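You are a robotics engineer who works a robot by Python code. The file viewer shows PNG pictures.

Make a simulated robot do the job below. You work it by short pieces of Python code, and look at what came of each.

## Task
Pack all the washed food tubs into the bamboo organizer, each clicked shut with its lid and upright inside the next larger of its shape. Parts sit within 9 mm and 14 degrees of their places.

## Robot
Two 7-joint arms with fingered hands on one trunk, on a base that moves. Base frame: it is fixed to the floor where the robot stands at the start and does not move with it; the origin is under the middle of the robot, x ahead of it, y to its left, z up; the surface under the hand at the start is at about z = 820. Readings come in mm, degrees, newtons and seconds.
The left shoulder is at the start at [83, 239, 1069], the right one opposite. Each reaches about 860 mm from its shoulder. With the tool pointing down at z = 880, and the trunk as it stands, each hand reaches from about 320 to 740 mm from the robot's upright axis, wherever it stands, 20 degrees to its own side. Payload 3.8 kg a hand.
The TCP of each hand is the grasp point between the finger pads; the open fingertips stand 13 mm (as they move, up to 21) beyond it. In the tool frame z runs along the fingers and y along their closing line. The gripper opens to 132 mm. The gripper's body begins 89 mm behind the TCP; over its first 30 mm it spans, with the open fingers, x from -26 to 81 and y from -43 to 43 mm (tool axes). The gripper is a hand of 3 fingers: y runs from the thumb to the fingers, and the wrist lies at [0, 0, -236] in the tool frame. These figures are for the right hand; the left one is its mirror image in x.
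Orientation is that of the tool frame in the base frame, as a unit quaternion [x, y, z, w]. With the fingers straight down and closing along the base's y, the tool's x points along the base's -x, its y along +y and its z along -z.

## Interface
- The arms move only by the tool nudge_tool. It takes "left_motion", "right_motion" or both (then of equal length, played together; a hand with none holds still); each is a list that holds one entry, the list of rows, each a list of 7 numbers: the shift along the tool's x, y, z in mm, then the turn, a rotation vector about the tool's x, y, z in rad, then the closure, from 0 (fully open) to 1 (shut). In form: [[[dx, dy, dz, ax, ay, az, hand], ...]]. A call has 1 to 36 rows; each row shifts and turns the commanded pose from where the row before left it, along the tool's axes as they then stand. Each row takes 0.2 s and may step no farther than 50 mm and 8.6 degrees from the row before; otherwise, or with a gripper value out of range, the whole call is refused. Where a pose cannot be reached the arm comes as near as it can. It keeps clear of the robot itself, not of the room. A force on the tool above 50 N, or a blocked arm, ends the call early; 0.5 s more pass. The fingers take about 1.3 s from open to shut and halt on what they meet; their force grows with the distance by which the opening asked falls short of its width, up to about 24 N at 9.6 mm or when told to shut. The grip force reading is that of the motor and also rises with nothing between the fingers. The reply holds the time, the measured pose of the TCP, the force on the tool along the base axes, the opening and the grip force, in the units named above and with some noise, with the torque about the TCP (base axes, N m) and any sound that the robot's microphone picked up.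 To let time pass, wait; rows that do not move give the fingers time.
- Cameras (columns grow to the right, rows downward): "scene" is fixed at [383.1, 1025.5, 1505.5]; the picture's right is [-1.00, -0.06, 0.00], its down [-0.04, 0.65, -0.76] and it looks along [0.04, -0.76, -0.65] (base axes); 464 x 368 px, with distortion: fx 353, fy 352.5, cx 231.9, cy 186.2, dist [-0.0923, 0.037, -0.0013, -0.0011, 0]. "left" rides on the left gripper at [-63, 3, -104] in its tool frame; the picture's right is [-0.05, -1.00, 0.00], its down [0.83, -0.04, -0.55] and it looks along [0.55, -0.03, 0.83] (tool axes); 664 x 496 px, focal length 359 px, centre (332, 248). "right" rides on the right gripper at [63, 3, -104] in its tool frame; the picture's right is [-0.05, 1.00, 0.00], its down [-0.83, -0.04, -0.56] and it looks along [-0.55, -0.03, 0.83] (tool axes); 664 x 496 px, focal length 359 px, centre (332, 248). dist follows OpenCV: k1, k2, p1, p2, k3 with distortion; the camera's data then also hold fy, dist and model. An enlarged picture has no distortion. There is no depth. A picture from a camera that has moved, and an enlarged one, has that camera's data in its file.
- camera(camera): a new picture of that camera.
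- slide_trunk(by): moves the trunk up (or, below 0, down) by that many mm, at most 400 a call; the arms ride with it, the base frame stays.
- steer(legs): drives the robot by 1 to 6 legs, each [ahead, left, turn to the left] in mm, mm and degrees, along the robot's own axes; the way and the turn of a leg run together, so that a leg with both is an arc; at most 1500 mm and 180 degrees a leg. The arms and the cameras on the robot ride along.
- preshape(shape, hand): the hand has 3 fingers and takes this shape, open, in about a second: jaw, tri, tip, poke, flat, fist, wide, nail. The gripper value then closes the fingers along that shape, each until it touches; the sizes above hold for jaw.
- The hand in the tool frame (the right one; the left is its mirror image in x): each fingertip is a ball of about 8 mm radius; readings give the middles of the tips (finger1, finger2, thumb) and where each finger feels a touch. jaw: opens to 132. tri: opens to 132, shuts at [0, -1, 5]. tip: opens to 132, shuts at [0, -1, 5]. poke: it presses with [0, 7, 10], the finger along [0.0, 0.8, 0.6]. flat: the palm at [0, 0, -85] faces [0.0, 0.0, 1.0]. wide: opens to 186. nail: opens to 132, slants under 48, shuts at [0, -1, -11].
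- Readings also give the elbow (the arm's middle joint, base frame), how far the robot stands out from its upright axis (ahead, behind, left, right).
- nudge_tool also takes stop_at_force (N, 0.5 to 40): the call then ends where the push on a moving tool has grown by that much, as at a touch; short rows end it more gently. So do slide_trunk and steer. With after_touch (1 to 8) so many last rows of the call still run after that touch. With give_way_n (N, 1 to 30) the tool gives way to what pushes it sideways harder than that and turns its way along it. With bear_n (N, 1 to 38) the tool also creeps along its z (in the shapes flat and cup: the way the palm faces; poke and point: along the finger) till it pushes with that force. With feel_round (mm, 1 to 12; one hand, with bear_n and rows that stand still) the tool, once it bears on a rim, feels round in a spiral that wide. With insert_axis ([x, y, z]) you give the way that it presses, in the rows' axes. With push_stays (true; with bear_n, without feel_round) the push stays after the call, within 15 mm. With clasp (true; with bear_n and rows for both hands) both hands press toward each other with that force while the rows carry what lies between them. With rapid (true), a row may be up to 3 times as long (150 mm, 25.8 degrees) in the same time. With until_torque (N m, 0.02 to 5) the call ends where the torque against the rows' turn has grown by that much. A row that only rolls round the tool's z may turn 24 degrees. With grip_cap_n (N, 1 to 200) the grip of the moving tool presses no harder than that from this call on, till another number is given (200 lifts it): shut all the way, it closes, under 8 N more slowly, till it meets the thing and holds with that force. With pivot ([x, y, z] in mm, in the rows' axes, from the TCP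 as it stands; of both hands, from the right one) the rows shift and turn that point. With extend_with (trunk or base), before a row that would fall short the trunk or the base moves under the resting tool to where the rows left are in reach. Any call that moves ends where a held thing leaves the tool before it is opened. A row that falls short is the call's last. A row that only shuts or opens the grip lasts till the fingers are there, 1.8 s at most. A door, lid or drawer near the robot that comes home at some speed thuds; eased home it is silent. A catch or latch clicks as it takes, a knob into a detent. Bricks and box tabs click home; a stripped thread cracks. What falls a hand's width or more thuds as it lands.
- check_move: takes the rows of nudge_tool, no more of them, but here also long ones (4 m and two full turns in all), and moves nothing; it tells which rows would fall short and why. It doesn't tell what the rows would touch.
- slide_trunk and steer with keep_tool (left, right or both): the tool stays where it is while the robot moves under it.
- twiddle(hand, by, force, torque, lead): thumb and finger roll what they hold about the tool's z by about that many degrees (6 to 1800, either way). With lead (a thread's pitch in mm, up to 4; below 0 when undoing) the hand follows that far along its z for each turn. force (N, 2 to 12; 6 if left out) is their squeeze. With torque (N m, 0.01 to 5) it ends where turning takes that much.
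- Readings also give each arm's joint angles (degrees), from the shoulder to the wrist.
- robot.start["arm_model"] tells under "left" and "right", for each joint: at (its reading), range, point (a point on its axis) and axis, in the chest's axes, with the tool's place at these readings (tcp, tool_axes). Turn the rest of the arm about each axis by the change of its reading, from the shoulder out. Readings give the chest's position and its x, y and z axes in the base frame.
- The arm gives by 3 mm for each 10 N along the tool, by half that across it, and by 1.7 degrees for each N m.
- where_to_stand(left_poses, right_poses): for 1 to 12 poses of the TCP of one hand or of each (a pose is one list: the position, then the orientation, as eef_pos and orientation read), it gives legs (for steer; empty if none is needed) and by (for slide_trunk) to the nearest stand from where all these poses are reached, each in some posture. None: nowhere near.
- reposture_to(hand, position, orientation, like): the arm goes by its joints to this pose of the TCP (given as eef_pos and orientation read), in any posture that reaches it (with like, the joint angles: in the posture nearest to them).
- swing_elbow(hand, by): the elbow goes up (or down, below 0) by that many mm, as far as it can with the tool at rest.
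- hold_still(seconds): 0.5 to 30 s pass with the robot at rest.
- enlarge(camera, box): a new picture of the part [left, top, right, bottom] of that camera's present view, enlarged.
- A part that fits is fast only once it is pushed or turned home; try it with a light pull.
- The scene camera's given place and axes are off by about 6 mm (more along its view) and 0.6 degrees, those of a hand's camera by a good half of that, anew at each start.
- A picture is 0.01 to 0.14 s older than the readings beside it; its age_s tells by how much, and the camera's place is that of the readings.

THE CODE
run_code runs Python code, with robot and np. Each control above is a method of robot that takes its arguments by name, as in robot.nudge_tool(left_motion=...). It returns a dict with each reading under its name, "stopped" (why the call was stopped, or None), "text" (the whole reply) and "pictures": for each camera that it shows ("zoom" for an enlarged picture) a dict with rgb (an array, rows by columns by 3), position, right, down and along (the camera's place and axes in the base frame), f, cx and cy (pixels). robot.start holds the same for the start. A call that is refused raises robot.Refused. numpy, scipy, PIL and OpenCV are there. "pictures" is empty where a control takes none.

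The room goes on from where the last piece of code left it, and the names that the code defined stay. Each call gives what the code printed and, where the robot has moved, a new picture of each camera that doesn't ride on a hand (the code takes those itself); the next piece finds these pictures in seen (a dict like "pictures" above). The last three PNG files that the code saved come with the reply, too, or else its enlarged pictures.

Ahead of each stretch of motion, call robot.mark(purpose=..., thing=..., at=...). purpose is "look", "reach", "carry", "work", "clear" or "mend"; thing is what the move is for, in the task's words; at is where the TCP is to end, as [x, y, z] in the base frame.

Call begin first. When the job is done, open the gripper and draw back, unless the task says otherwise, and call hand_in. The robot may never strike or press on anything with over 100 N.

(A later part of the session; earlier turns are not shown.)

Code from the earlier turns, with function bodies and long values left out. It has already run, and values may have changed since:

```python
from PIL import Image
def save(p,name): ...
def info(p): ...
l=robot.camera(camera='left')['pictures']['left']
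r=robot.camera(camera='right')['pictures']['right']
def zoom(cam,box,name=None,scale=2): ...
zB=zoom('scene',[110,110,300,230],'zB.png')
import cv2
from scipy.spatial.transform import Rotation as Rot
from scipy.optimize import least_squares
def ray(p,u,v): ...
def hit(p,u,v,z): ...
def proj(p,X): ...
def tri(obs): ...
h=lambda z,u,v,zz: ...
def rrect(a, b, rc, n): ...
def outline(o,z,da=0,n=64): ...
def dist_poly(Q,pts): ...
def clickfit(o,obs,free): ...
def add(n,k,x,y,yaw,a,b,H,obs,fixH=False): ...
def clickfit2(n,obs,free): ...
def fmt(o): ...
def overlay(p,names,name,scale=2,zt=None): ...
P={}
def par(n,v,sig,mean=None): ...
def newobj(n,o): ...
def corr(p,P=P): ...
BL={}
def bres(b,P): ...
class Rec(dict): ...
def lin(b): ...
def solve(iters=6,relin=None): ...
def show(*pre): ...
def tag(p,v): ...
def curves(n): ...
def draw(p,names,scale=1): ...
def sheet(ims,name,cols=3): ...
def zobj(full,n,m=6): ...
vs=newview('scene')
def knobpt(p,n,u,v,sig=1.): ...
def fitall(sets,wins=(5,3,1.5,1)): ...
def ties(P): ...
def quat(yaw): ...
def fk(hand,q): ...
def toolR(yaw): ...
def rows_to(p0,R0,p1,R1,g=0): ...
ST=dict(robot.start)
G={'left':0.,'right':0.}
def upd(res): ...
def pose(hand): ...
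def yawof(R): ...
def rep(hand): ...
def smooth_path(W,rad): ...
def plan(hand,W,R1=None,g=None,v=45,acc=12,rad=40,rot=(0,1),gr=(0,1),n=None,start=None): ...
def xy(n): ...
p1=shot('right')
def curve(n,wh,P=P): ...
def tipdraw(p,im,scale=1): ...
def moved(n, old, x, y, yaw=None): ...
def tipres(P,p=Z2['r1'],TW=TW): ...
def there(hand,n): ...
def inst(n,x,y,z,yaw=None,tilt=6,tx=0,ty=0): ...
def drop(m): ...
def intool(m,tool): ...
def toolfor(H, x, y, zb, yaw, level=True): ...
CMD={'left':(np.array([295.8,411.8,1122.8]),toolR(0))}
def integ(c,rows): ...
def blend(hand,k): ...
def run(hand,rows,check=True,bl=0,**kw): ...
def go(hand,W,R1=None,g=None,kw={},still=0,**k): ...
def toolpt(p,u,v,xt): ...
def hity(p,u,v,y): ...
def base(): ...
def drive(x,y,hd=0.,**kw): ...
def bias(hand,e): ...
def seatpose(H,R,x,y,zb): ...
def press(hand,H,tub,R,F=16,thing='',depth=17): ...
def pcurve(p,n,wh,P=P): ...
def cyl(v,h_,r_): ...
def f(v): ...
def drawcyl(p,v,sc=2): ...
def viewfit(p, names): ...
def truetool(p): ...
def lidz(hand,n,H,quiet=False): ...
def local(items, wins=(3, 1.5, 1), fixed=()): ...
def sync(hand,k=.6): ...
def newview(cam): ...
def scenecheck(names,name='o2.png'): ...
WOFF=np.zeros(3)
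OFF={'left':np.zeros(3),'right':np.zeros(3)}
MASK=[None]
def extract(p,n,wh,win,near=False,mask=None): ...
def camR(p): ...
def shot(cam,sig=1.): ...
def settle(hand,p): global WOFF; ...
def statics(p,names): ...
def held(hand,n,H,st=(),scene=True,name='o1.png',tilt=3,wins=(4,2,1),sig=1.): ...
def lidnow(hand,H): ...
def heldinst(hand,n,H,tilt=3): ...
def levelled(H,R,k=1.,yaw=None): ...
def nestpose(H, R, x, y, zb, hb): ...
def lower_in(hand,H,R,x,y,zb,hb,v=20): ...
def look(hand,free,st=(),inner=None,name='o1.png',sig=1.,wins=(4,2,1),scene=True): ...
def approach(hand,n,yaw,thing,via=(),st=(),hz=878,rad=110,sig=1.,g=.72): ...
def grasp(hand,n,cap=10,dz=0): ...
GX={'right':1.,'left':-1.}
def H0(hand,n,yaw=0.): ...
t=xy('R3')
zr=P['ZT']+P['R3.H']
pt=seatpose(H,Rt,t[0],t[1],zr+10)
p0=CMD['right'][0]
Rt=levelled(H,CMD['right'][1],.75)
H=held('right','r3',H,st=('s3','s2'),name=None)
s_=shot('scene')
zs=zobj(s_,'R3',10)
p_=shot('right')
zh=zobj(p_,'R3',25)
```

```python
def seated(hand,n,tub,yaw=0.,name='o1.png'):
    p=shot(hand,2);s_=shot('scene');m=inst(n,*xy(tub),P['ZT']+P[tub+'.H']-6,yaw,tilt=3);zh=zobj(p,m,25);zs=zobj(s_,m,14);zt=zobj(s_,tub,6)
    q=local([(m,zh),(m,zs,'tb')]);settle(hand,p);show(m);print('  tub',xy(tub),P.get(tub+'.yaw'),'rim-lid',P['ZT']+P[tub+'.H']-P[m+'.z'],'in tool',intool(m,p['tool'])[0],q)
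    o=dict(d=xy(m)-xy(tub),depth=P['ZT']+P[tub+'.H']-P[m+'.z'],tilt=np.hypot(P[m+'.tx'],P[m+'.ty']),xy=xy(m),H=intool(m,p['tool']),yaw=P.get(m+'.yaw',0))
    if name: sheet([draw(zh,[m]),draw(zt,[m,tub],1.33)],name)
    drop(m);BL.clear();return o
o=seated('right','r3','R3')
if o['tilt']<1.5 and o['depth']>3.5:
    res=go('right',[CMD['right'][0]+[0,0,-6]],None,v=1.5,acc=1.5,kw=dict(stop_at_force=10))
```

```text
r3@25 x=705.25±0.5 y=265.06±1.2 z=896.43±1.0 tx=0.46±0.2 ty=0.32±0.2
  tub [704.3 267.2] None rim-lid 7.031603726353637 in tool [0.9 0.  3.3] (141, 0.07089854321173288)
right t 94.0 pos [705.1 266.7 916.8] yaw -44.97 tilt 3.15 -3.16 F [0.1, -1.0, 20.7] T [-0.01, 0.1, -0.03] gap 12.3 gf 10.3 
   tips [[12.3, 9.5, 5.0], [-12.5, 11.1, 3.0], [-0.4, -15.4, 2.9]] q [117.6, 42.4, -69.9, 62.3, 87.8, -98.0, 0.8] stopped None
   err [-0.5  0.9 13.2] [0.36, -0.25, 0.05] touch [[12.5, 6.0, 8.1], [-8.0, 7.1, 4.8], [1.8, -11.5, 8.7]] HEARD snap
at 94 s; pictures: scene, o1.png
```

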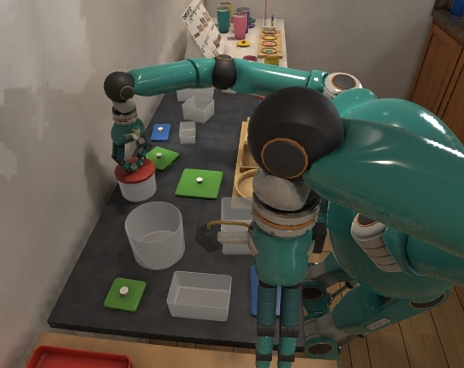

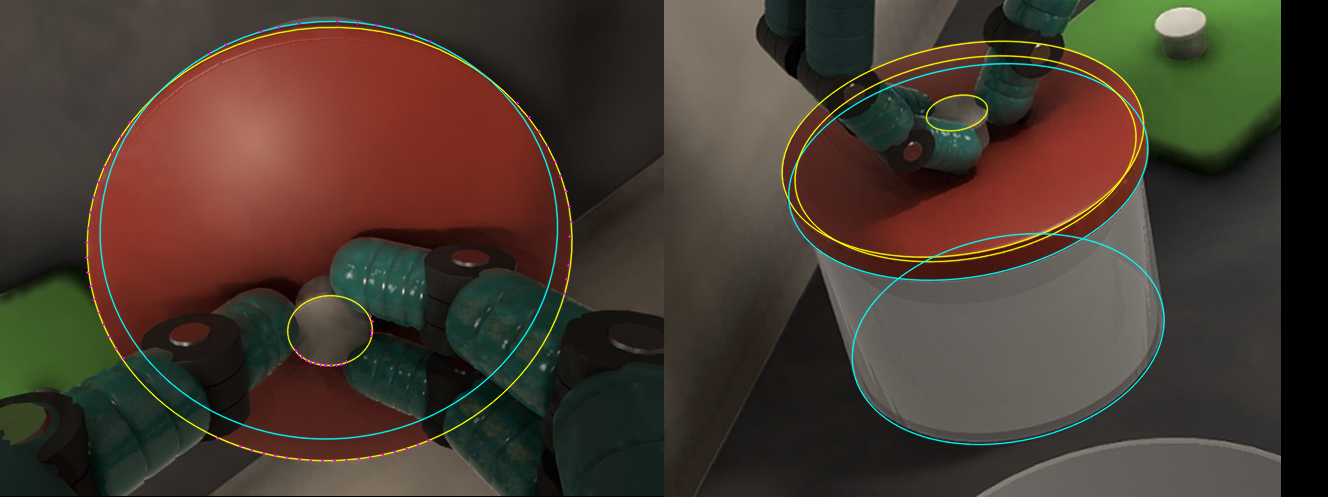

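```python
def close(hand,cap=10):
    run(hand,[[0,0,0,0,0,0,1.]]*1+[[0,0,0,0,0,0,1.]]*4,grip_cap_n=cap)
    for _ in range(3):
        if ST[hand+'_grip_force']>.85*cap: break
        run(hand,[[0,0,0,0,0,0,1.]]*2)
def reseat(hand,kxy,ztop,R,cap=10,pre=2.):
    t=kxy-(R@np.array([GX[hand],1.5,0]))[:2]
    go(hand,[[*t,ztop+12.5]],R,.81,n=4,gr=(.3,.6),still=1)
    p=shot(hand);e=np.clip(t-p['tool'][0][:2],-2,2)*.6;print('true-target',p['tool'][0]-[*t,ztop+12.5])
    res=go(hand,[[*(t+e),ztop+5]],None,v=1.3,acc=1.3,kw=dict(stop_at_force=3))
    go(hand,[CMD[hand][0]+[0,0,-pre]],None,1.,n=1,still=5,kw=dict(grip_cap_n=cap))
    for _ in range(3):
        if ST[hand+'_grip_force']>.85*cap: break
        run(hand,[[0,0,0,0,0,0,1.]]*2)
robot.mark(purpose='reach',thing='third round tub',at=[704,267,918])
reseat('right',xy('R3')+[.5,-1],zr+3.2,toolR(-45))
H=held('right','r3',H0('right','r3'),st=('s3','s2'),name=None)
robot.mark(purpose='work',thing='third round tub',at=[704,267,926])
go('right',[CMD['right'][0]+[0,0,10]],None,acc=2,v=3,still=2)
H=held('right','r3',H,st=('s3','s2'),name=None)
res=upd(robot.hold_still(seconds=1.));print(res['right_contact_force'])
H=held('right','r3',H,st=('s3','s2'))
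```

```text
right t 95.4 pos [703.9 264.2 920.6] yaw -44.92 tilt 0.28 0.38 F [-0.1, 0.3, 0.3] T [0.0, -0.02, -0.03] gap 25.5 gf 0.1 
   tips [[12.7, 21.6, 4.3], [-11.2, 21.0, 4.9], [-0.5, -20.7, 4.6]] q [117.1, 42.6, -67.9, 59.4, 90.6, -98.9, -1.9] stopped None
   err [-0.5 -0.2  1.4] [0.38, -0.28, 0.08] touch None HEARD None
true-target [ 0.2 -1.1 -0. ]
right t 96.9 pos [704.7 264.1 918.1] yaw -44.92 tilt 0.34 0.23 F [0.5, -0.1, 1.0] T [0.0, 0.01, 0.0] gap 26.1 gf 0.0 
   tips [[12.7, 21.6, 4.3], [-11.2, 21.0, 4.9], [-0.3, -22.8, 3.6]] q [116.9, 42.6, -67.9, 59.5, 90.5, -98.8, -1.9] stopped stopped in row 5 (right hand): the force on the tool changed by as much as was asked; the commanded pose now lies on the row's line, as far along as the tool got
   err [ 0.3 -0.4 -0.1] [0.23, -0.34, 0.08] touch None HEARD None
right t 98.4 pos [704.5 263.9 917.7] yaw -45.03 tilt 0.30 0.12 F [-1.5, -0.4, 2.7] T [-0.03, 0.03, 0.01] gap 9.7 gf 9.6 
   tips [[11.2, 12.3, 5.6], [-12.0, 12.3, 4.9], [-0.5, -12.4, 3.9]] q [116.8, 42.6, -67.9, 59.5, 90.4, -98.8, -1.8] stopped None
   err [ 0.1 -0.6  1.5] [0.12, -0.3, -0.03] touch [[6.7, 8.1, 4.1], [-7.6, 8.9, 4.5], [-0.5, -7.8, 7.3]] HEARD None
t 98.4 (171, 0.06833879426729288) r3@26 x=704.40±0.2 y=266.21±0.4 z=896.33±0.3 tx=0.50±0.2 ty=0.45±0.2
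   in tool [1.56, 2.13, 3.3] tips [[11.2, 12.3, 5.6], [-12.0, 12.3, 4.9], [-0.5, -12.4, 3.9]] gf 9.6 true-cmd [-0.4 -0.9  1.5] WOFF [ 1.  -0.4 -0. ]
right t 99.7 pos [704.8 263.9 923.6] yaw -44.92 tilt 0.19 0.17 F [-0.4, -0.5, -2.1] T [0.03, 0.0, -0.02] gap 9.6 gf 9.9 
   tips [[11.2, 12.3, 5.6], [-12.0, 12.3, 4.9], [-0.5, -12.4, 3.9]] q [117.6, 42.3, -67.6, 58.4, 90.5, -99.7, -2.5] stopped None
   err [ 0.4 -0.6 -2.6] [0.17, -0.19, 0.08] touch [[6.9, 7.7, 4.5], [-8.2, 9.5, 5.0], [0.1, -6.9, 5.6]] HEARD None
t 99.7 (162, 0.08803077661414346) r3@27 x=706.20±0.2 y=265.92±0.4 z=902.92±0.3 tx=1.89±0.2 ty=-1.27±0.2
   in tool [1.25, 1.74, 3.85] tips [[11.2, 12.3, 5.6], [-12.0, 12.3, 4.9], [-0.5, -12.4, 3.9]] gf 9.9 true-cmd [ 1.4 -0.7 -1.4] WOFF [ 0.2 -1.3  0. ]
[-0.1, 0.0, -1.8]
t 100.7 (157, 0.0820583419226168) r3@28 x=706.20±0.2 y=265.56±0.4 z=902.54±0.3 tx=1.70±0.2 ty=-1.55±0.2
   in tool [1.19, 1.79, 3.94] tips [[11.2, 12.3, 5.6], [-12.0, 12.3, 4.9], [-0.5, -12.4, 3.9]] gf 10.4 true-cmd [ 1.3 -1.1 -1.7] WOFF [ 0.1 -1.6 -0.2]
at 101 s; pictures: scene, o1.png
```

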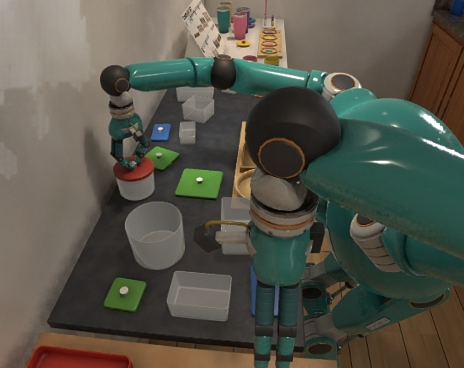

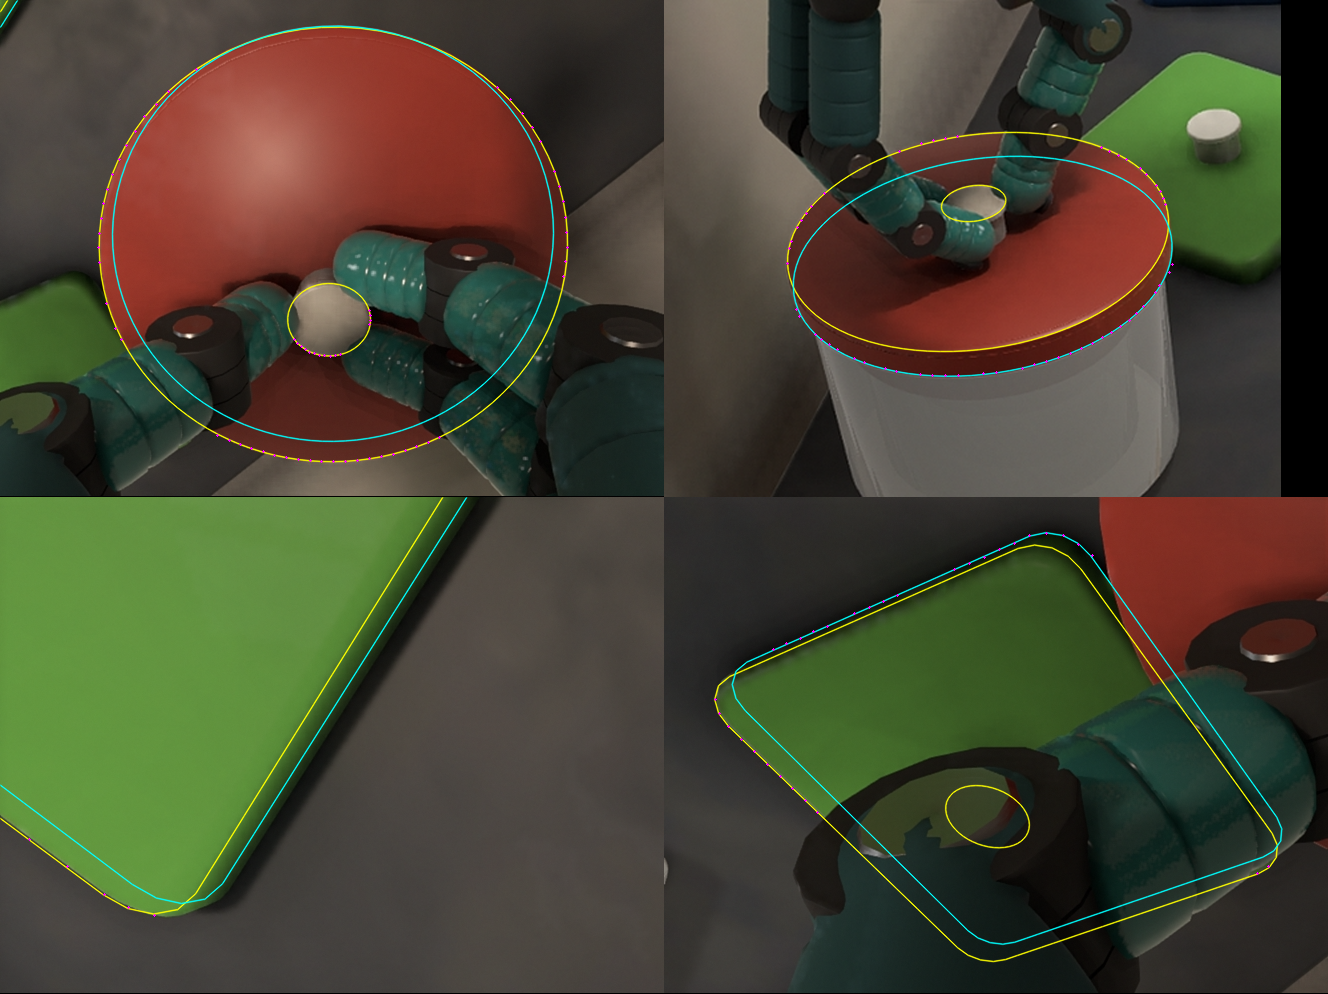

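```python
scenecheck(['R4'],None);sync('right')
t=xy('R4');hb=P['R3.H']-6.8;zb=P['ZT']+3+hb;Rt=levelled(H,CMD['right'][1],.8)
robot.mark(purpose='carry',thing='third round tub',at=[t[0],t[1],zb+21.5])
pa=nestpose(H,Rt,*t,P['ZT']+P['R4.H']+hb+13,hb);p0=CMD['right'][0];print(pa)
go('right',[[p0[0]-3,p0[1]+5,pa[2]+3],pa],Rt,acc=6,v=32,rad=75)
H=held('right','r3',H,st=('R4','B2','s1'),sig=2);c,_,tl=lidnow('right',H);print(c,tl,'bottom',c[:2]-np.radians(tl)*hb,t)
```

```text
R4 scene edges 90 median off 0.07; 
[ 598.2  480.5 1035.1]
right t 104.1 pos [ 597.2  480.6 1035.4] yaw -44.93 tilt -1.04 -1.31 F [0.1, 1.1, -2.2] T [0.01, 0.05, 0.02] gap 9.7 gf 10.2 
   tips [[12.5, 10.7, 5.5], [-12.0, 12.3, 4.9], [-0.5, -12.4, 3.9]] q [135.2, 17.1, -67.4, 47.5, 98.5, -107.6, 17.5] stopped None
   err [-1.   0.1  0.3] [-0.08, -0.05, 0.08] touch [[6.9, 7.8, 3.9], [-7.5, 9.1, 4.8], [0.2, -7.2, 5.4]] HEARD None
t 104.1 (190, 0.08567602100686236) r3@29 x=597.96±0.2 y=482.13±0.2 z=1013.22±0.2 tx=1.72±0.2 ty=-2.00±0.3
   in tool [1.15, 2.36, 4.1] tips [[12.5, 10.7, 5.5], [-12.0, 12.3, 4.9], [-0.5, -12.4, 3.9]] gf 10.2 true-cmd [-1.  -0.7  0.3] WOFF [ 1.1 -0.7  0.3]
[ 598.6  482.7 1013.2] [-2.  -1.7] bottom [601.2 484.9] [598.8 482.8]
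at 104 s; pictures: scene, o1.png
```

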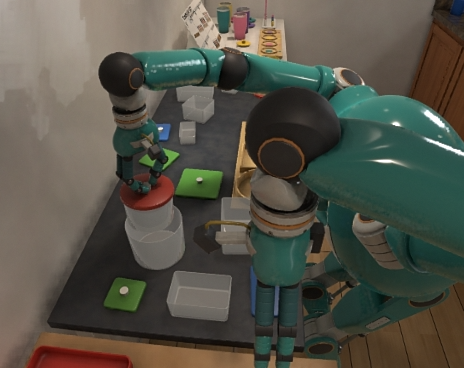

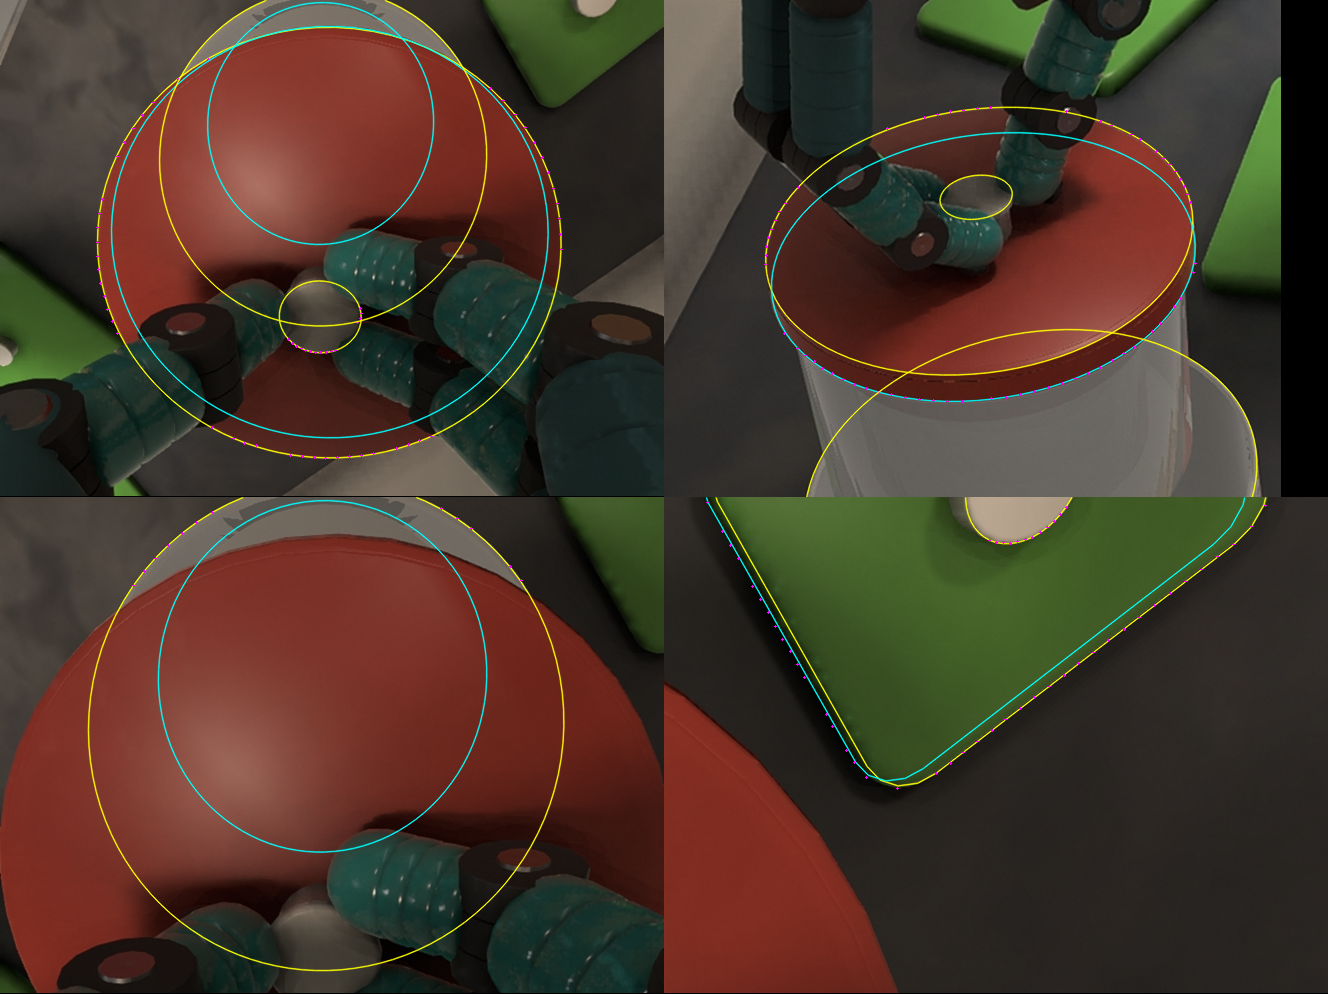

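```python
def release(hand,thing,end,yaw=None,g=.8,g2=.72,up=35):
    robot.mark(purpose='clear',thing=thing,at=[float(x) for x in end])
    run(hand,[[0,0,0,0,0,0,g]])
    p0=CMD[hand][0]
    go(hand,[p0+[0,0,up],end],yaw,g2,acc=8,v=30,rad=20,gr=(.4,1),rot=(.35,1))
sync('right');Rt=levelled(H,CMD['right'][1],.6)
res=lower_in('right',H,Rt,*t,zb,hb)
if res['stopped'] and abs(lidnow('right',H)[0][2]-zb)<4:
    release('right','third round tub',[590,462,1000],-45)
    look('right',['R4'],st=('s1','B2'),inner=('r3',zb,0))
```

```text
right t 106.5 pos [596.7 480.8 927. ] yaw -45.08 tilt -2.05 -2.25 F [-0.3, -0.4, -2.0] T [-0.02, 0.06, 0.01] gap 9.7 gf 9.7 
   tips [[12.5, 10.7, 5.5], [-12.0, 12.3, 4.9], [-0.5, -12.4, 3.9]] q [124.6, 17.8, -71.6, 57.2, 95.2, -99.1, 22.0] stopped None
   err [-0.6  1.1 -0.9] [0.05, -0.21, -0.07] touch [[7.2, 7.7, 5.4], [-7.0, 8.9, 4.6], [0.7, -7.0, 4.3]] HEARD None
right t 108.1 pos [596.5 480.4 922.1] yaw -45.08 tilt -2.05 -2.25 F [-1.1, 0.1, -0.4] T [-0.02, 0.0, -0.01] gap 9.7 gf 10.3 
   tips [[12.5, 10.7, 5.5], [-12.0, 12.3, 4.9], [-0.5, -12.4, 3.9]] q [124.1, 17.7, -71.6, 57.3, 94.8, -98.8, 22.0] stopped stopped in row 5 (right hand): the force on the tool changed by as much as was asked; the commanded pose now lies on the row's line, as far along as the tool got
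   err [-0.8  0.7  0. ] [0.05, -0.21, -0.07] touch [[7.8, 8.0, 5.0], [-8.4, 9.2, 5.6], [-0.2, -6.8, 6.1]] HEARD None
lid at (array([597.5, 482.1, 899.9]), -0.16, array([-1. , -0.8])) expected z 899.665752056392
right t 109.3 pos [596.5 480.4 922.4] yaw -45.03 tilt -1.90 -2.19 F [0.4, -0.7, -0.5] T [-0.01, -0.02, 0.0] gap 26.3 gf 0.1 
   tips [[11.9, 21.5, 4.9], [-12.5, 21.5, 5.5], [0.0, -21.4, 3.9]] q [124.1, 17.7, -71.6, 57.3, 94.8, -98.8, 22.1] stopped None
   err [-0.8  0.7  0.3] [0.11, -0.36, -0.03] touch None HEARD None
right t 111.0 pos [ 590.8  463.5 1000.1] yaw -45.03 tilt 0.21 -0.09 F [-0.1, -1.1, -0.1] T [-0.02, -0.01, 0.02] gap 36.6 gf 0.1 
   tips [[12.1, 26.0, 5.2], [-12.0, 26.2, 4.4], [-0.3, -26.6, 3.9]] q [128.6, 23.6, -66.4, 63.0, 97.0, -103.7, 24.5] stopped None
   err [0.8 1.5 0.1] [-0.09, -0.21, -0.03] touch None HEARD None
(270, 0.08006806944440926) WOFF [ 1.  -1.4  0.3] true-cmd [-0.1  1.2  0.4]
   R4 [598.78, 483.1, 0.0] moved [-0.   0.3  0. ] sd 0.14 0.16
   inner [-1.7 -0. ] z 899.4 yaw 0
at 111 s; pictures: scene, o1.png
```

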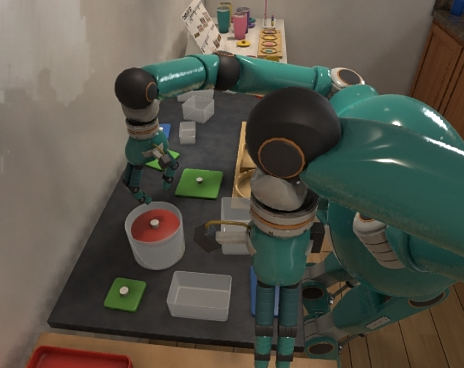

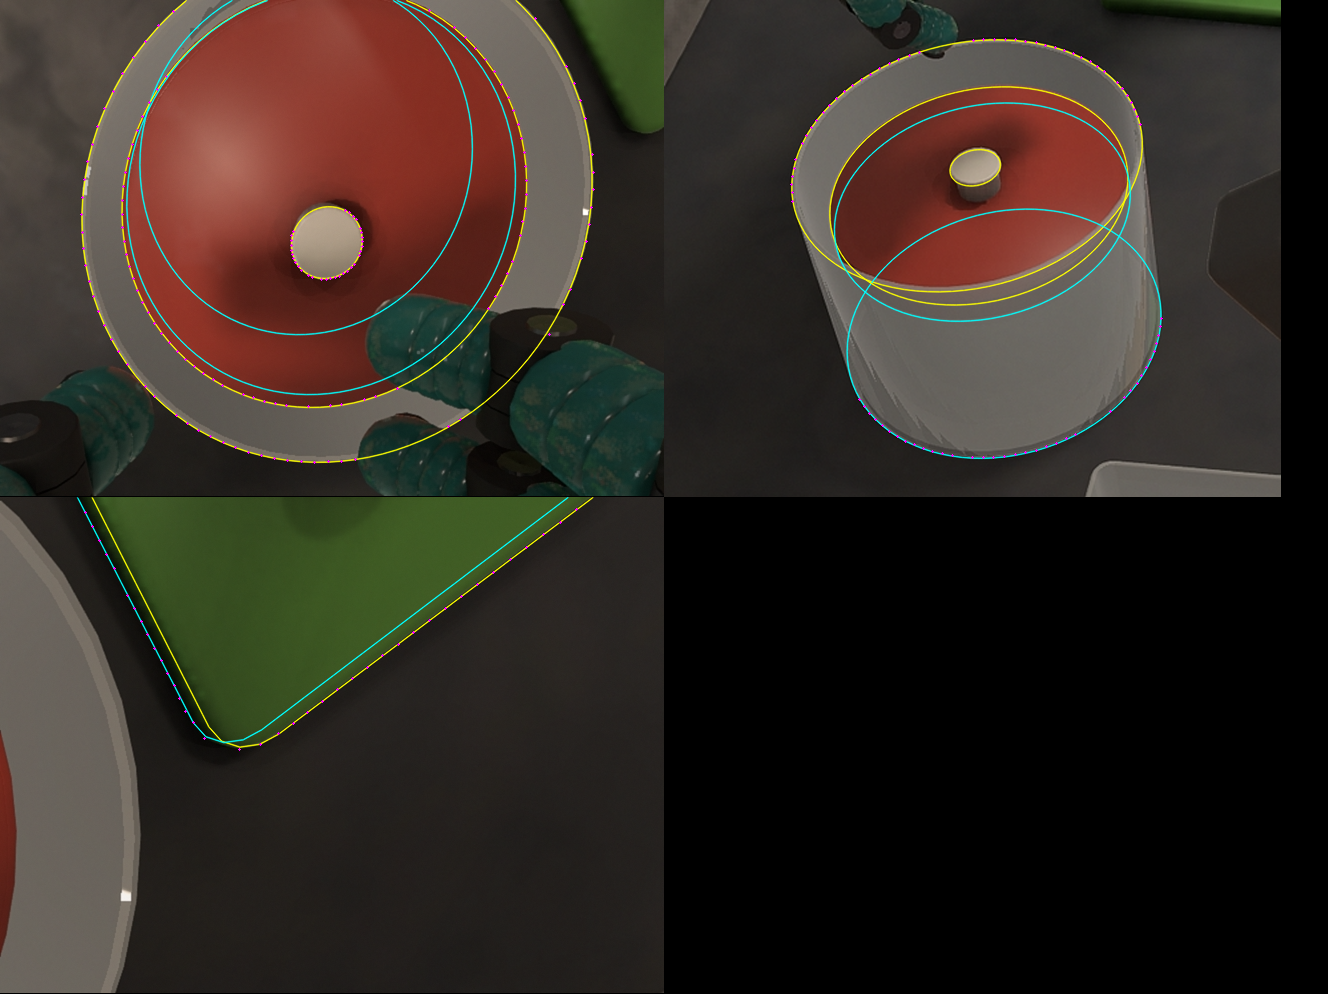

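```python
crop=zB['rgb'][45:305,280:450];Image.fromarray(cv2.resize(crop,None,fx=5,fy=5,interpolation=cv2.INTER_CUBIC)).save('o1.png')
Image.fromarray(cv2.resize(r['rgb'][:120],None,fx=2.5,fy=2.5,interpolation=cv2.INTER_CUBIC)).save('o2.png')
Image.fromarray(cv2.resize(l['rgb'][:150,370:],None,fx=4,fy=4,interpolation=cv2.INTER_CUBIC)).save('o3.png')
```

```text
at 111 s; pictures: o1.png, o2.png, o3.png
```

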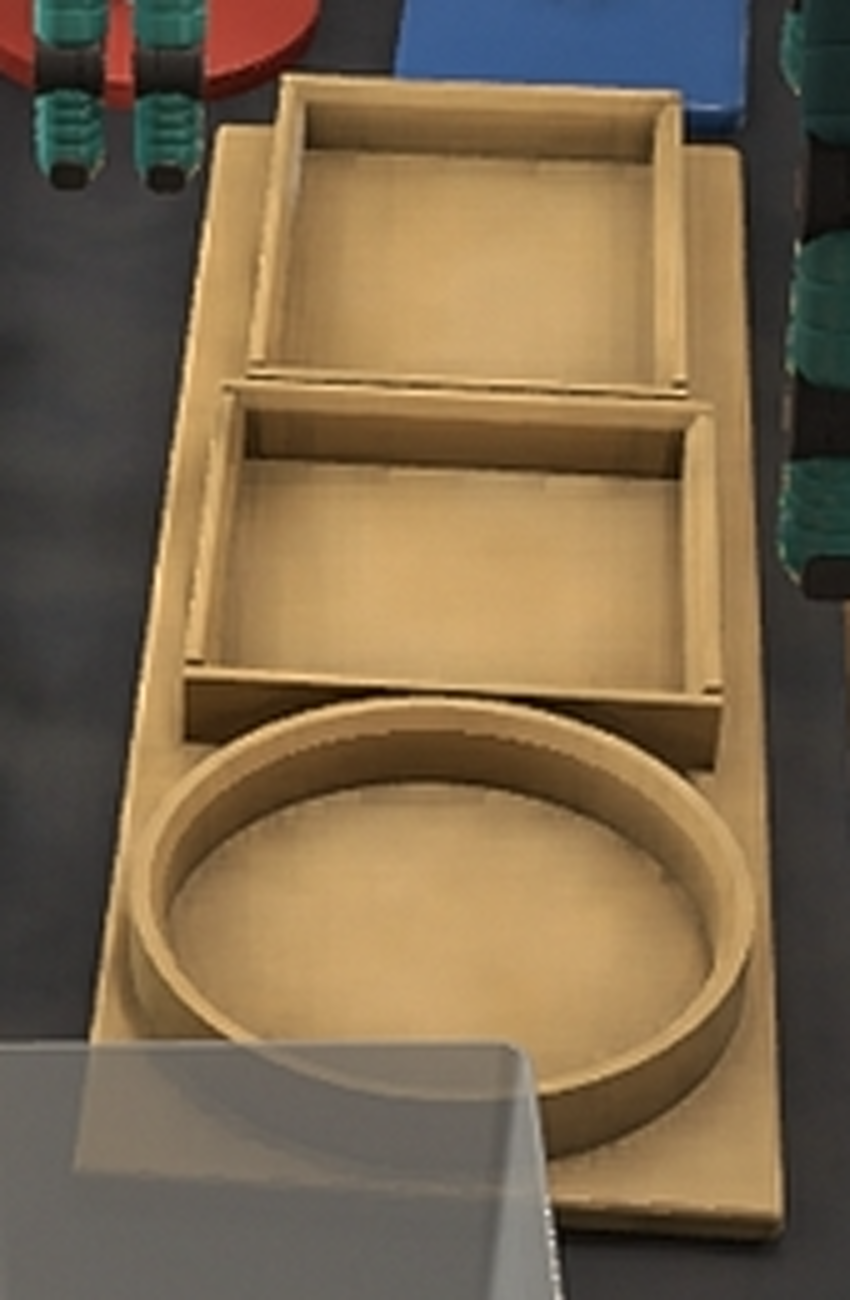

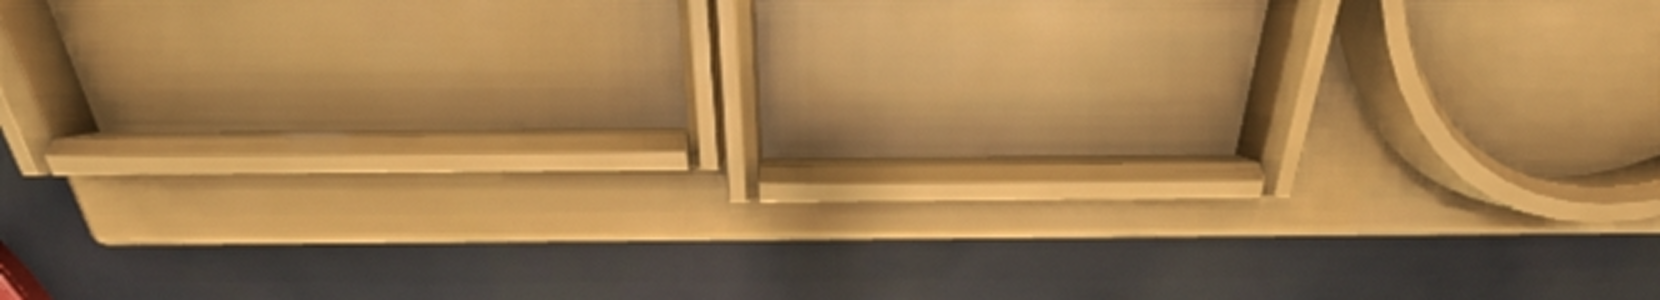

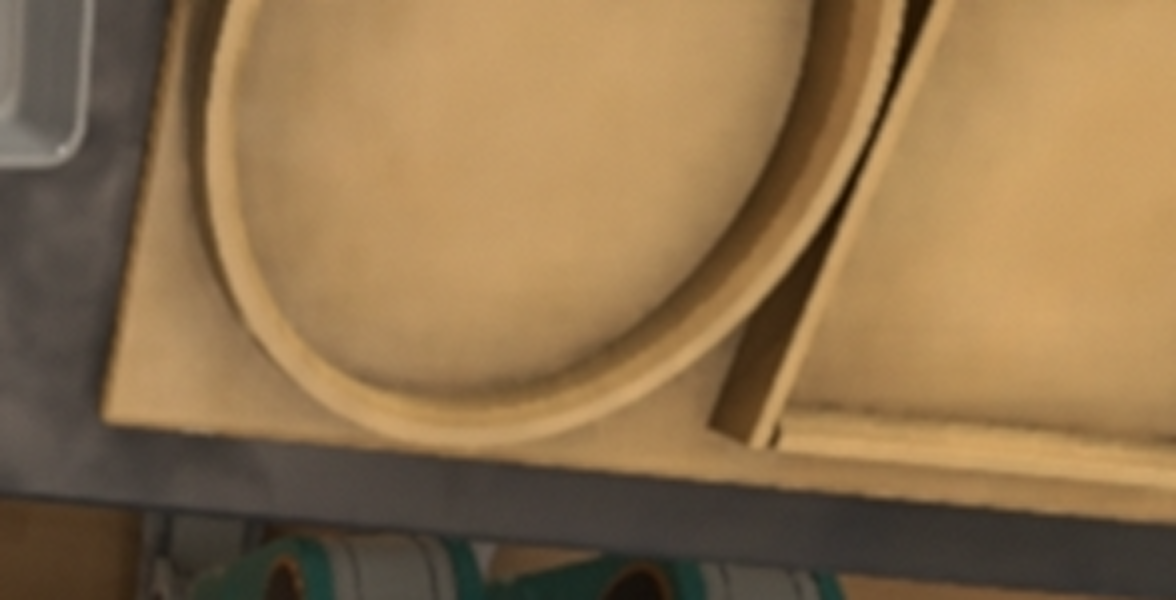

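```python
qB,qr,ql=corr(zB),corr(r),corr(l)
sB=lambda u,v:(qB,280+(u-2)/5,45+(v-2)/5);sr=lambda u,v:(qr,(u-.75)/2.5,(v-.75)/2.5);sl=lambda u,v:(ql,370+(u-1.5)/4,(v-1.5)/4)
T=[tri([sB(*a),sr(*b)]) for a,b in[((280,75),(25,176)),((247,376),(718,168)),((223,380),(731,202)),((185,672),(1288,196)),((305,150),(98,131)),((220,127),(100,244))]]
for x in T:print(x)
print(tri([sB(722,699),sl(760,449)]),tri([sB(716,768),sl(710,428)]),tri([sB(782,1218),sl(103,418)]))
zt=np.mean([x[0][2] for x in T[:4]])
for nm,cs in(('rect',[(280,75),(683,92),(688,396),(247,376)]),('sq',[(223,380),(713,403),(722,699),(185,672)])):
    C=np.array([hit(*sB(*c),zt)[:2] for c in cs]);d=C[3]-C[0]+C[2]-C[1];e=C[0]-C[1]+C[3]-C[2]
    print(nm,C.mean(0),'len y',np.linalg.norm(d)/2,'len x',np.linalg.norm(e)/2,'yaw',np.degrees(np.arctan2(-d[0],d[1])),np.degrees(np.arctan2(e[1],e[0])))
def circ(W):
    so=least_squares(lambda v:np.linalg.norm(W-v[:2],axis=1)-v[2],[340,250,75]);return so.x,np.round(so.fun,1)
print('round outer',circ(np.array([hit(*sB(*c),zt)[:2] for c in[(130,895),(756,915),(440,697),(200,778),(690,785),(600,1085),(200,1020),(720,1008)]]+[hit(*sl(*c),zt)[:2] for c in[(205,150),(470,447),(260,345),(700,355),(880,100)]]+[hit(*sr(*c),zt)[:2] for c in[(1382,10),(1450,160),(1600,222)]])))
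zf=T[4][0][2];print('round floor',circ(np.array([hit(*sB(*c),zf)[:2] for c in[(440,781),(250,826),(630,835),(172,915),(705,930)]]+[hit(*sl(*c),zf)[:2] for c in[(810,20),(760,180),(620,335),(470,387)]])))
print('sq floor',hit(*sB(245,459),zf),hit(*sB(683,478),zf),'rect floor',hit(*sB(305,150),zf),hit(*sB(655,165),zf))
def canreach(hand,W,R1,dx=0,dy=0):
    rows=plan(hand,[np.array(w)-[dx,dy,0] for w in W],R1,start=CMD[hand],v=48,acc=48);return robot.check_move(**{hand+'_motion':[rows]})['text'].split('\n')[0][:330]
for dx,dy in((0,0),(-50,0),(-50,-50),(-30,-100)):
    print(dx,dy,canreach('right',[[345,250,960],[345,250,905]],-45,dx,dy))
```

```text
(array([ 394.6, -116. ,  857.9]), [array([0.3, 0.1]), array([0.3, 1. ])])
(array([400.5,  46.8, 857.2]), [array([0.2, 0. ]), array([0. , 0.6])])
(array([407.4,  49.1, 857.3]), [array([-0.1, -0. ]), array([-0. , -0.3])])
(array([412.6, 181.5, 858.1]), [array([0.1, 0. ]), array([-0.1,  0.3])])
(array([ 386.9, -110.1,  835.7]), [array([-0., -0.]), array([-0. , -0.1])])
(array([ 413.1, -123.2,  835.3]), [array([0., 0.]), array([0. , 0.1])])
(array([280.5, 187.5, 859.1]), [array([-0.8,  0.1]), array([-0.2,  1. ])]) (array([280.5, 189.8, 839. ]), [array([-1. ,  0.2]), array([-0.3,  1.3])]) (array([274. , 344.1, 834.4]), [array([-0.9,  0.1]), array([-0.1,  1.1])])
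rect [337.6 -32.6] len y 163.82685266695108 len x 120.70601110327098 yaw -2.1971118377081393 -1.9622857322312004
sq [343.4 117.5] len y 131.21578672204035 len x 133.34847292598053 yaw -2.306535989470052 -1.9516649691586785
round outer (array([349.2, 262.5,  72.9]), array([ 0.5,  0.3,  1.7, -2.3,  1.1,  0.5,  0.1,  0.4,  0.1, -1.4, -0.3, -1.5, -0.6,  1.5, -0. , -0. ]))
round floor (array([349.5, 259.5,  64.2]), array([ 1.4,  0.3,  2.8,  0.3,  1.4, -1.5, -1.2, -1.4, -2. ]))
sq floor [400.7  55.4 835.7] [280.6  58.7 835.7] rect floor [ 386.8 -110.1  835.7] [ 280.7 -106.4  835.7]
0 0 right hand would fall short: row 8 (row 8: joint 4, 6 at its end (1 is at the shoulder); short by 38.0 mm and 0.0 degrees; another posture of the arm reaches the last pose; with extend_with the robot looks for a place from which the rows are in reach)
-50 0 every row is in reach
-50 -50 every row is in reach
-30 -100 every row is in reach
at 111 s; pictures: scene
```

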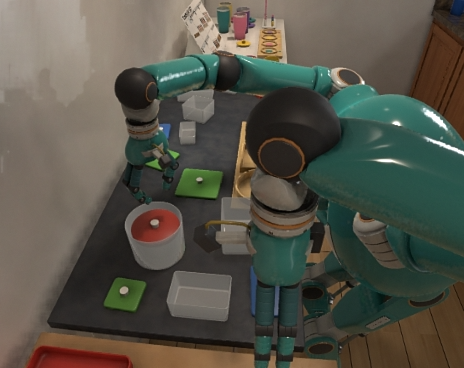

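```python
r['tool']=(np.array([433.8,73.7,987.8]),toolR(0));r['reading']=r['tool'];r['tool']=(truetool(r),toolR(0))
print('open 132: thumb distal',toolpt(r,82,234,10),'middle',toolpt(r,48,308,11),'finger distal',toolpt(r,622,177,22),'middle',toolpt(r,662,245,23))
p1['tool']=(truetool(p1),p1['tool'][1])
print('gap 43: thumb',toolpt(p1,402/2,455/2,10),toolpt(p1,152/2,597/2,11),'finger',toolpt(p1,1014/2,346/2,22),toolpt(p1,1250/2,470/2,23))
```

```text
open 132: thumb distal [ 10.  -73.  -17.8] middle [ 11.  -60.9 -49.6] finger distal [ 22.   69.  -21.9] middle [ 23.   54.9 -52.8]
gap 43: thumb [ 10.  -39.4 -16.9] [ 11.  -56.7 -47. ] finger [ 22.   43.6 -16. ] [ 23.   51.2 -48.9]
at 111 s; pictures: none, as the robot has not moved
```

```python
t=xy('R4');zr=P['ZT']+P['R4.H'];sync('right')
robot.mark(purpose='reach',thing='largest round tub',at=[t[0],t[1],zr-10])
res=upd(robot.preshape(shape='wide',hand='right'));G['right']=0.;rep('right')
go('right',[[t[0],t[1],975],[t[0],t[1],zr+22]],-45,.17,acc=8,v=25,rad=25,still=1)
p_=look('right',['R4'],st=('s1',),name=None);Image.fromarray(tipdraw(p_,draw(p_,['R4'],1.5),1.5)).save('o1.png')
zs=tag(robot.enlarge(camera='scene',box=[95,140,225,275])['pictures']['zoom'],vs);Image.fromarray(draw(zs,['R4'],2)).save('o2.png')
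```

```text
right t 111.9 pos [590.5 463.8 999.7] yaw -45.03 tilt 0.06 -0.15 F [-0.5, 0.4, 0.4] T [0.0, 0.0, -0.03] gap 156.6 gf 0.0 
   tips [[11.9, 99.5, -11.3], [-11.8, 99.7, -10.7], [0.7, -99.7, -12.0]] q [128.6, 23.5, -66.5, 62.9, 97.0, -103.7, 24.5] stopped None
right t 113.4 pos [598.2 484.  948.4] yaw -45.13 tilt -0.11 0.04 F [0.1, -1.1, -0.1] T [0.01, 0.0, 0.01] gap 156.7 gf 0.0 
   tips [[12.2, 86.0, -2.5], [-11.4, 86.0, -2.0], [0.0, -87.0, -3.5]] q [125.5, 19.4, -69.9, 59.5, 94.8, -98.6, 23.2] stopped None
   err [-0.6  0.9 -0.1] [0.04, 0.11, -0.13] touch None HEARD None
(205, 0.0640393043378796) WOFF [ 1.  -0.9 -1. ] true-cmd [-1.1  0.7  0.2]
   R4 [598.79, 483.01, 0.0] moved [ 0.  -0.1  0. ] sd 0.15 0.15
at 113 s; pictures: scene, o1.png, o2.png
```

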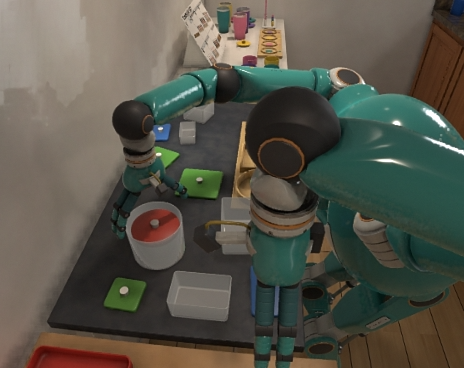

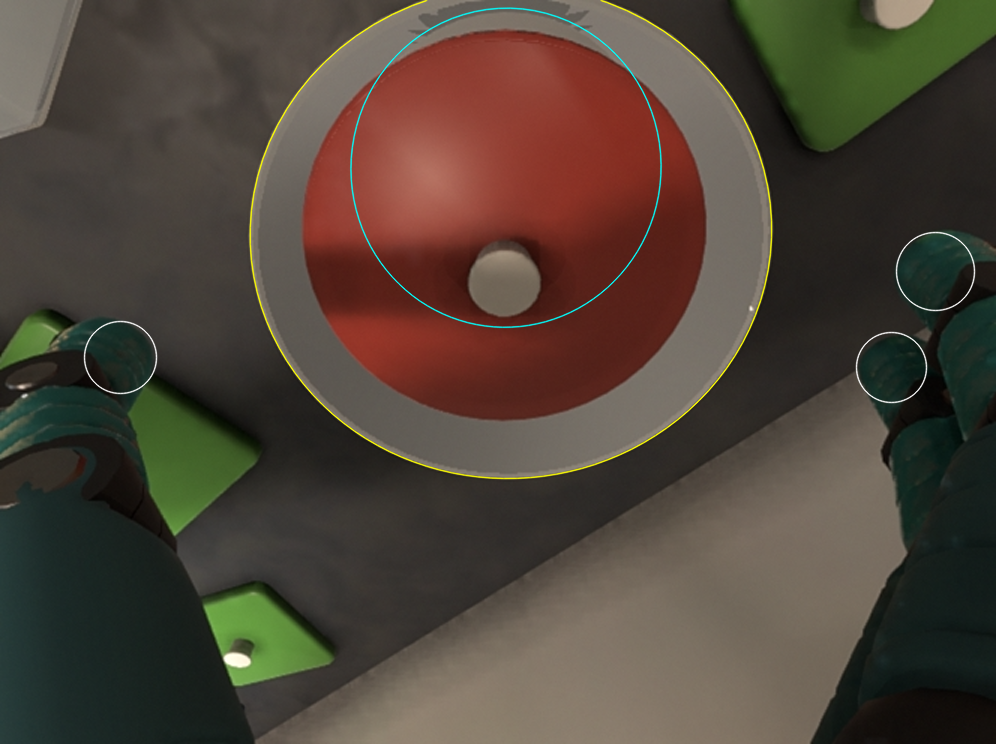

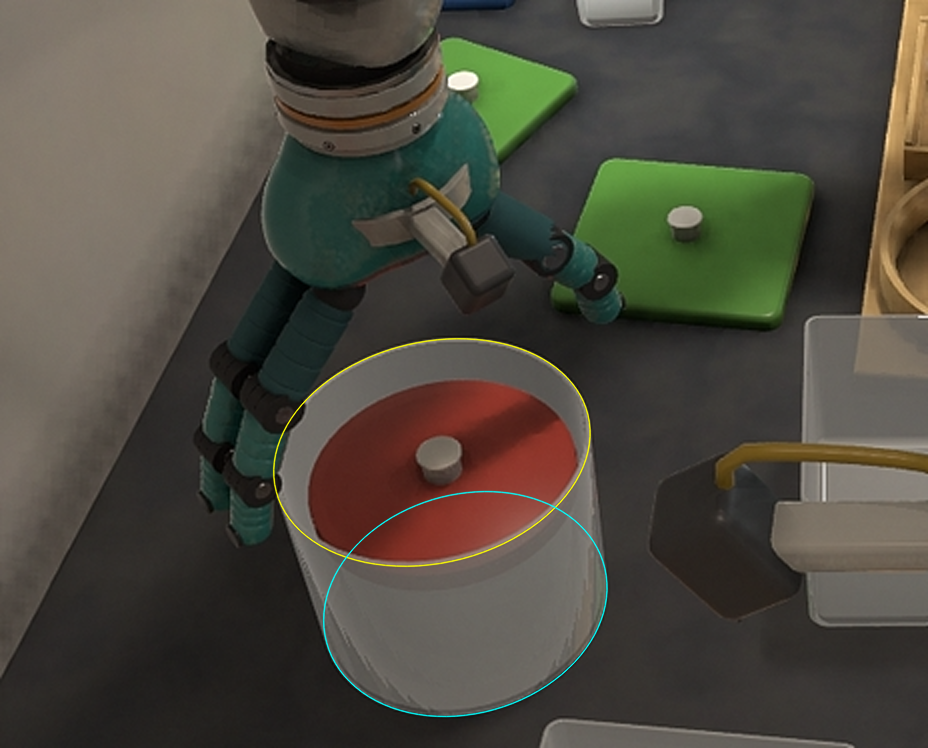

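```python
sync('right')
go('right',[[t[0],t[1],zr-10]],None,.22,acc=5,v=12)
close('right',18)
def heldtub(hand,n,T,st=(),name='o1.png',sig=1.,scene=True):
    # T: tub's base point +18 mm and axes in the tool frame
    p=shot(hand,sig);m=heldinst(hand,n,T,2);zh=zobj(p,m,20);S_=statics(p,st);s_=shot('scene');zs=zobj(s_,m,10);MASK[0]=[m]
    q=local([(m,zh)]+([(m,zs)] if scene else [])+S_,(3,2,1),fixed=st);MASK[0]=None;settle(hand,p);Tn=intool(m,p['tool'])
    print('t',ST['clock'],q,end=' ');show(m);print('   in tool',np.round(Tn[0],2).tolist(),'tips',ST[hand+'_fingertips'],'gf',ST[hand+'_grip_force'],'true-cmd',p['tool'][0]-CMD[hand][0],'WOFF',WOFF)
    if name: sheet([draw(zh,[m]+list(st[:1]),1),draw(zs,[m],1.33)]+[draw(z,[a]) for a,z in S_[:2]],name,2)
    drop(m);BL.clear();return Tn
def T0(hand,n):
    p0,R=pose(hand);p0=p0+OFF[hand];return R.T@(np.r_[xy(n),P['ZT']+18]-p0),R.T@Rot.from_euler('z',P.get(n+'.yaw',0),degrees=True).as_matrix()
T=heldtub('right','R4',T0('right','R4'),st=('s1','s3'),name=None)
robot.mark(purpose='carry',thing='largest round tub',at=[349,261,929])
go('right',[CMD['right'][0]+[0,0,10]],None,acc=2,v=3,still=3)
T=heldtub('right','R4',T,st=('s1','s3'))
```

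```text
right t 114.9 pos [597.8 482.5 916.2] yaw -45.03 tilt 0.00 0.00 F [-0.2, 0.4, 0.1] T [0.03, 0.01, -0.01] gap 141.7 gf 0.0 
   tips [[11.7, 79.6, 2.0], [-12.0, 82.3, 1.1], [0.2, -81.9, 0.6]] q [122.3, 19.3, -70.8, 61.4, 92.7, -96.1, 23.9] stopped None
   err [-1.  -0.6 -0.3] [0.0, -0.0, -0.03] touch None HEARD None
right t 116.8 pos [597.5 482.5 916.4] yaw -45.03 tilt -0.15 -0.06 F [0.3, 0.4, -0.8] T [-0.06, 0.09, 0.0] gap 123.7 gf 18.0 
   tips [[11.2, 68.1, 4.7], [-11.6, 69.6, 5.0], [-0.2, -70.7, 5.6]] q [122.3, 19.2, -70.8, 61.1, 92.8, -96.3, 23.8] stopped None
   err [-1.3 -0.6 -0.1] [-0.06, 0.15, -0.03] touch [[10.1, 62.9, 0.5], [-11.0, 63.7, -2.0], [-1.5, -64.2, -6.0]] HEARD None
t 116.8 (183, 0.09371347362349122) R4@31 x=598.07±0.3 y=482.42±0.4 z=823.39±0.3 tx=-0.17±0.4 ty=-0.17±0.3
   in tool [-0.7, -0.76, 75.56] tips [[11.2, 68.1, 4.7], [-11.6, 69.6, 5.0], [-0.2, -70.7, 5.6]] gf 18.0 true-cmd [-0.5  0.4  0.5] WOFF [ 0.8 -1.7  0.1]
right t 118.3 pos [598.3 482.7 925.4] yaw -45.03 tilt 0.00 0.00 F [0.9, -0.1, -2.4] T [0.04, -0.02, -0.01] gap 123.7 gf 18.2 
   tips [[11.2, 68.1, 4.7], [-11.6, 69.6, 5.0], [-0.2, -70.7, 5.6]] q [123.1, 19.4, -70.2, 60.9, 93.1, -97.0, 23.7] stopped None
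   err [-0.5 -0.4 -1.1] [0.0, -0.0, -0.03] touch [[10.4, 63.2, 0.3], [-11.2, 63.3, -1.0], [-0.5, -64.3, -5.8]] HEARD None
t 118.3 (196, 0.10454704220617936) R4@32 x=599.55±0.3 y=482.05±0.4 z=832.29±0.3 tx=-0.43±0.4 ty=-0.72±0.3
   in tool [-1.36, -0.65, 75.8] tips [[11.2, 68.1, 4.7], [-11.6, 69.6, 5.0], [-0.2, -70.7, 5.6]] gf 18.2 true-cmd [ 0.3  0.4 -0.4] WOFF [0.6 0.2 0.3]
at 118 s; pictures: scene, o1.png
```

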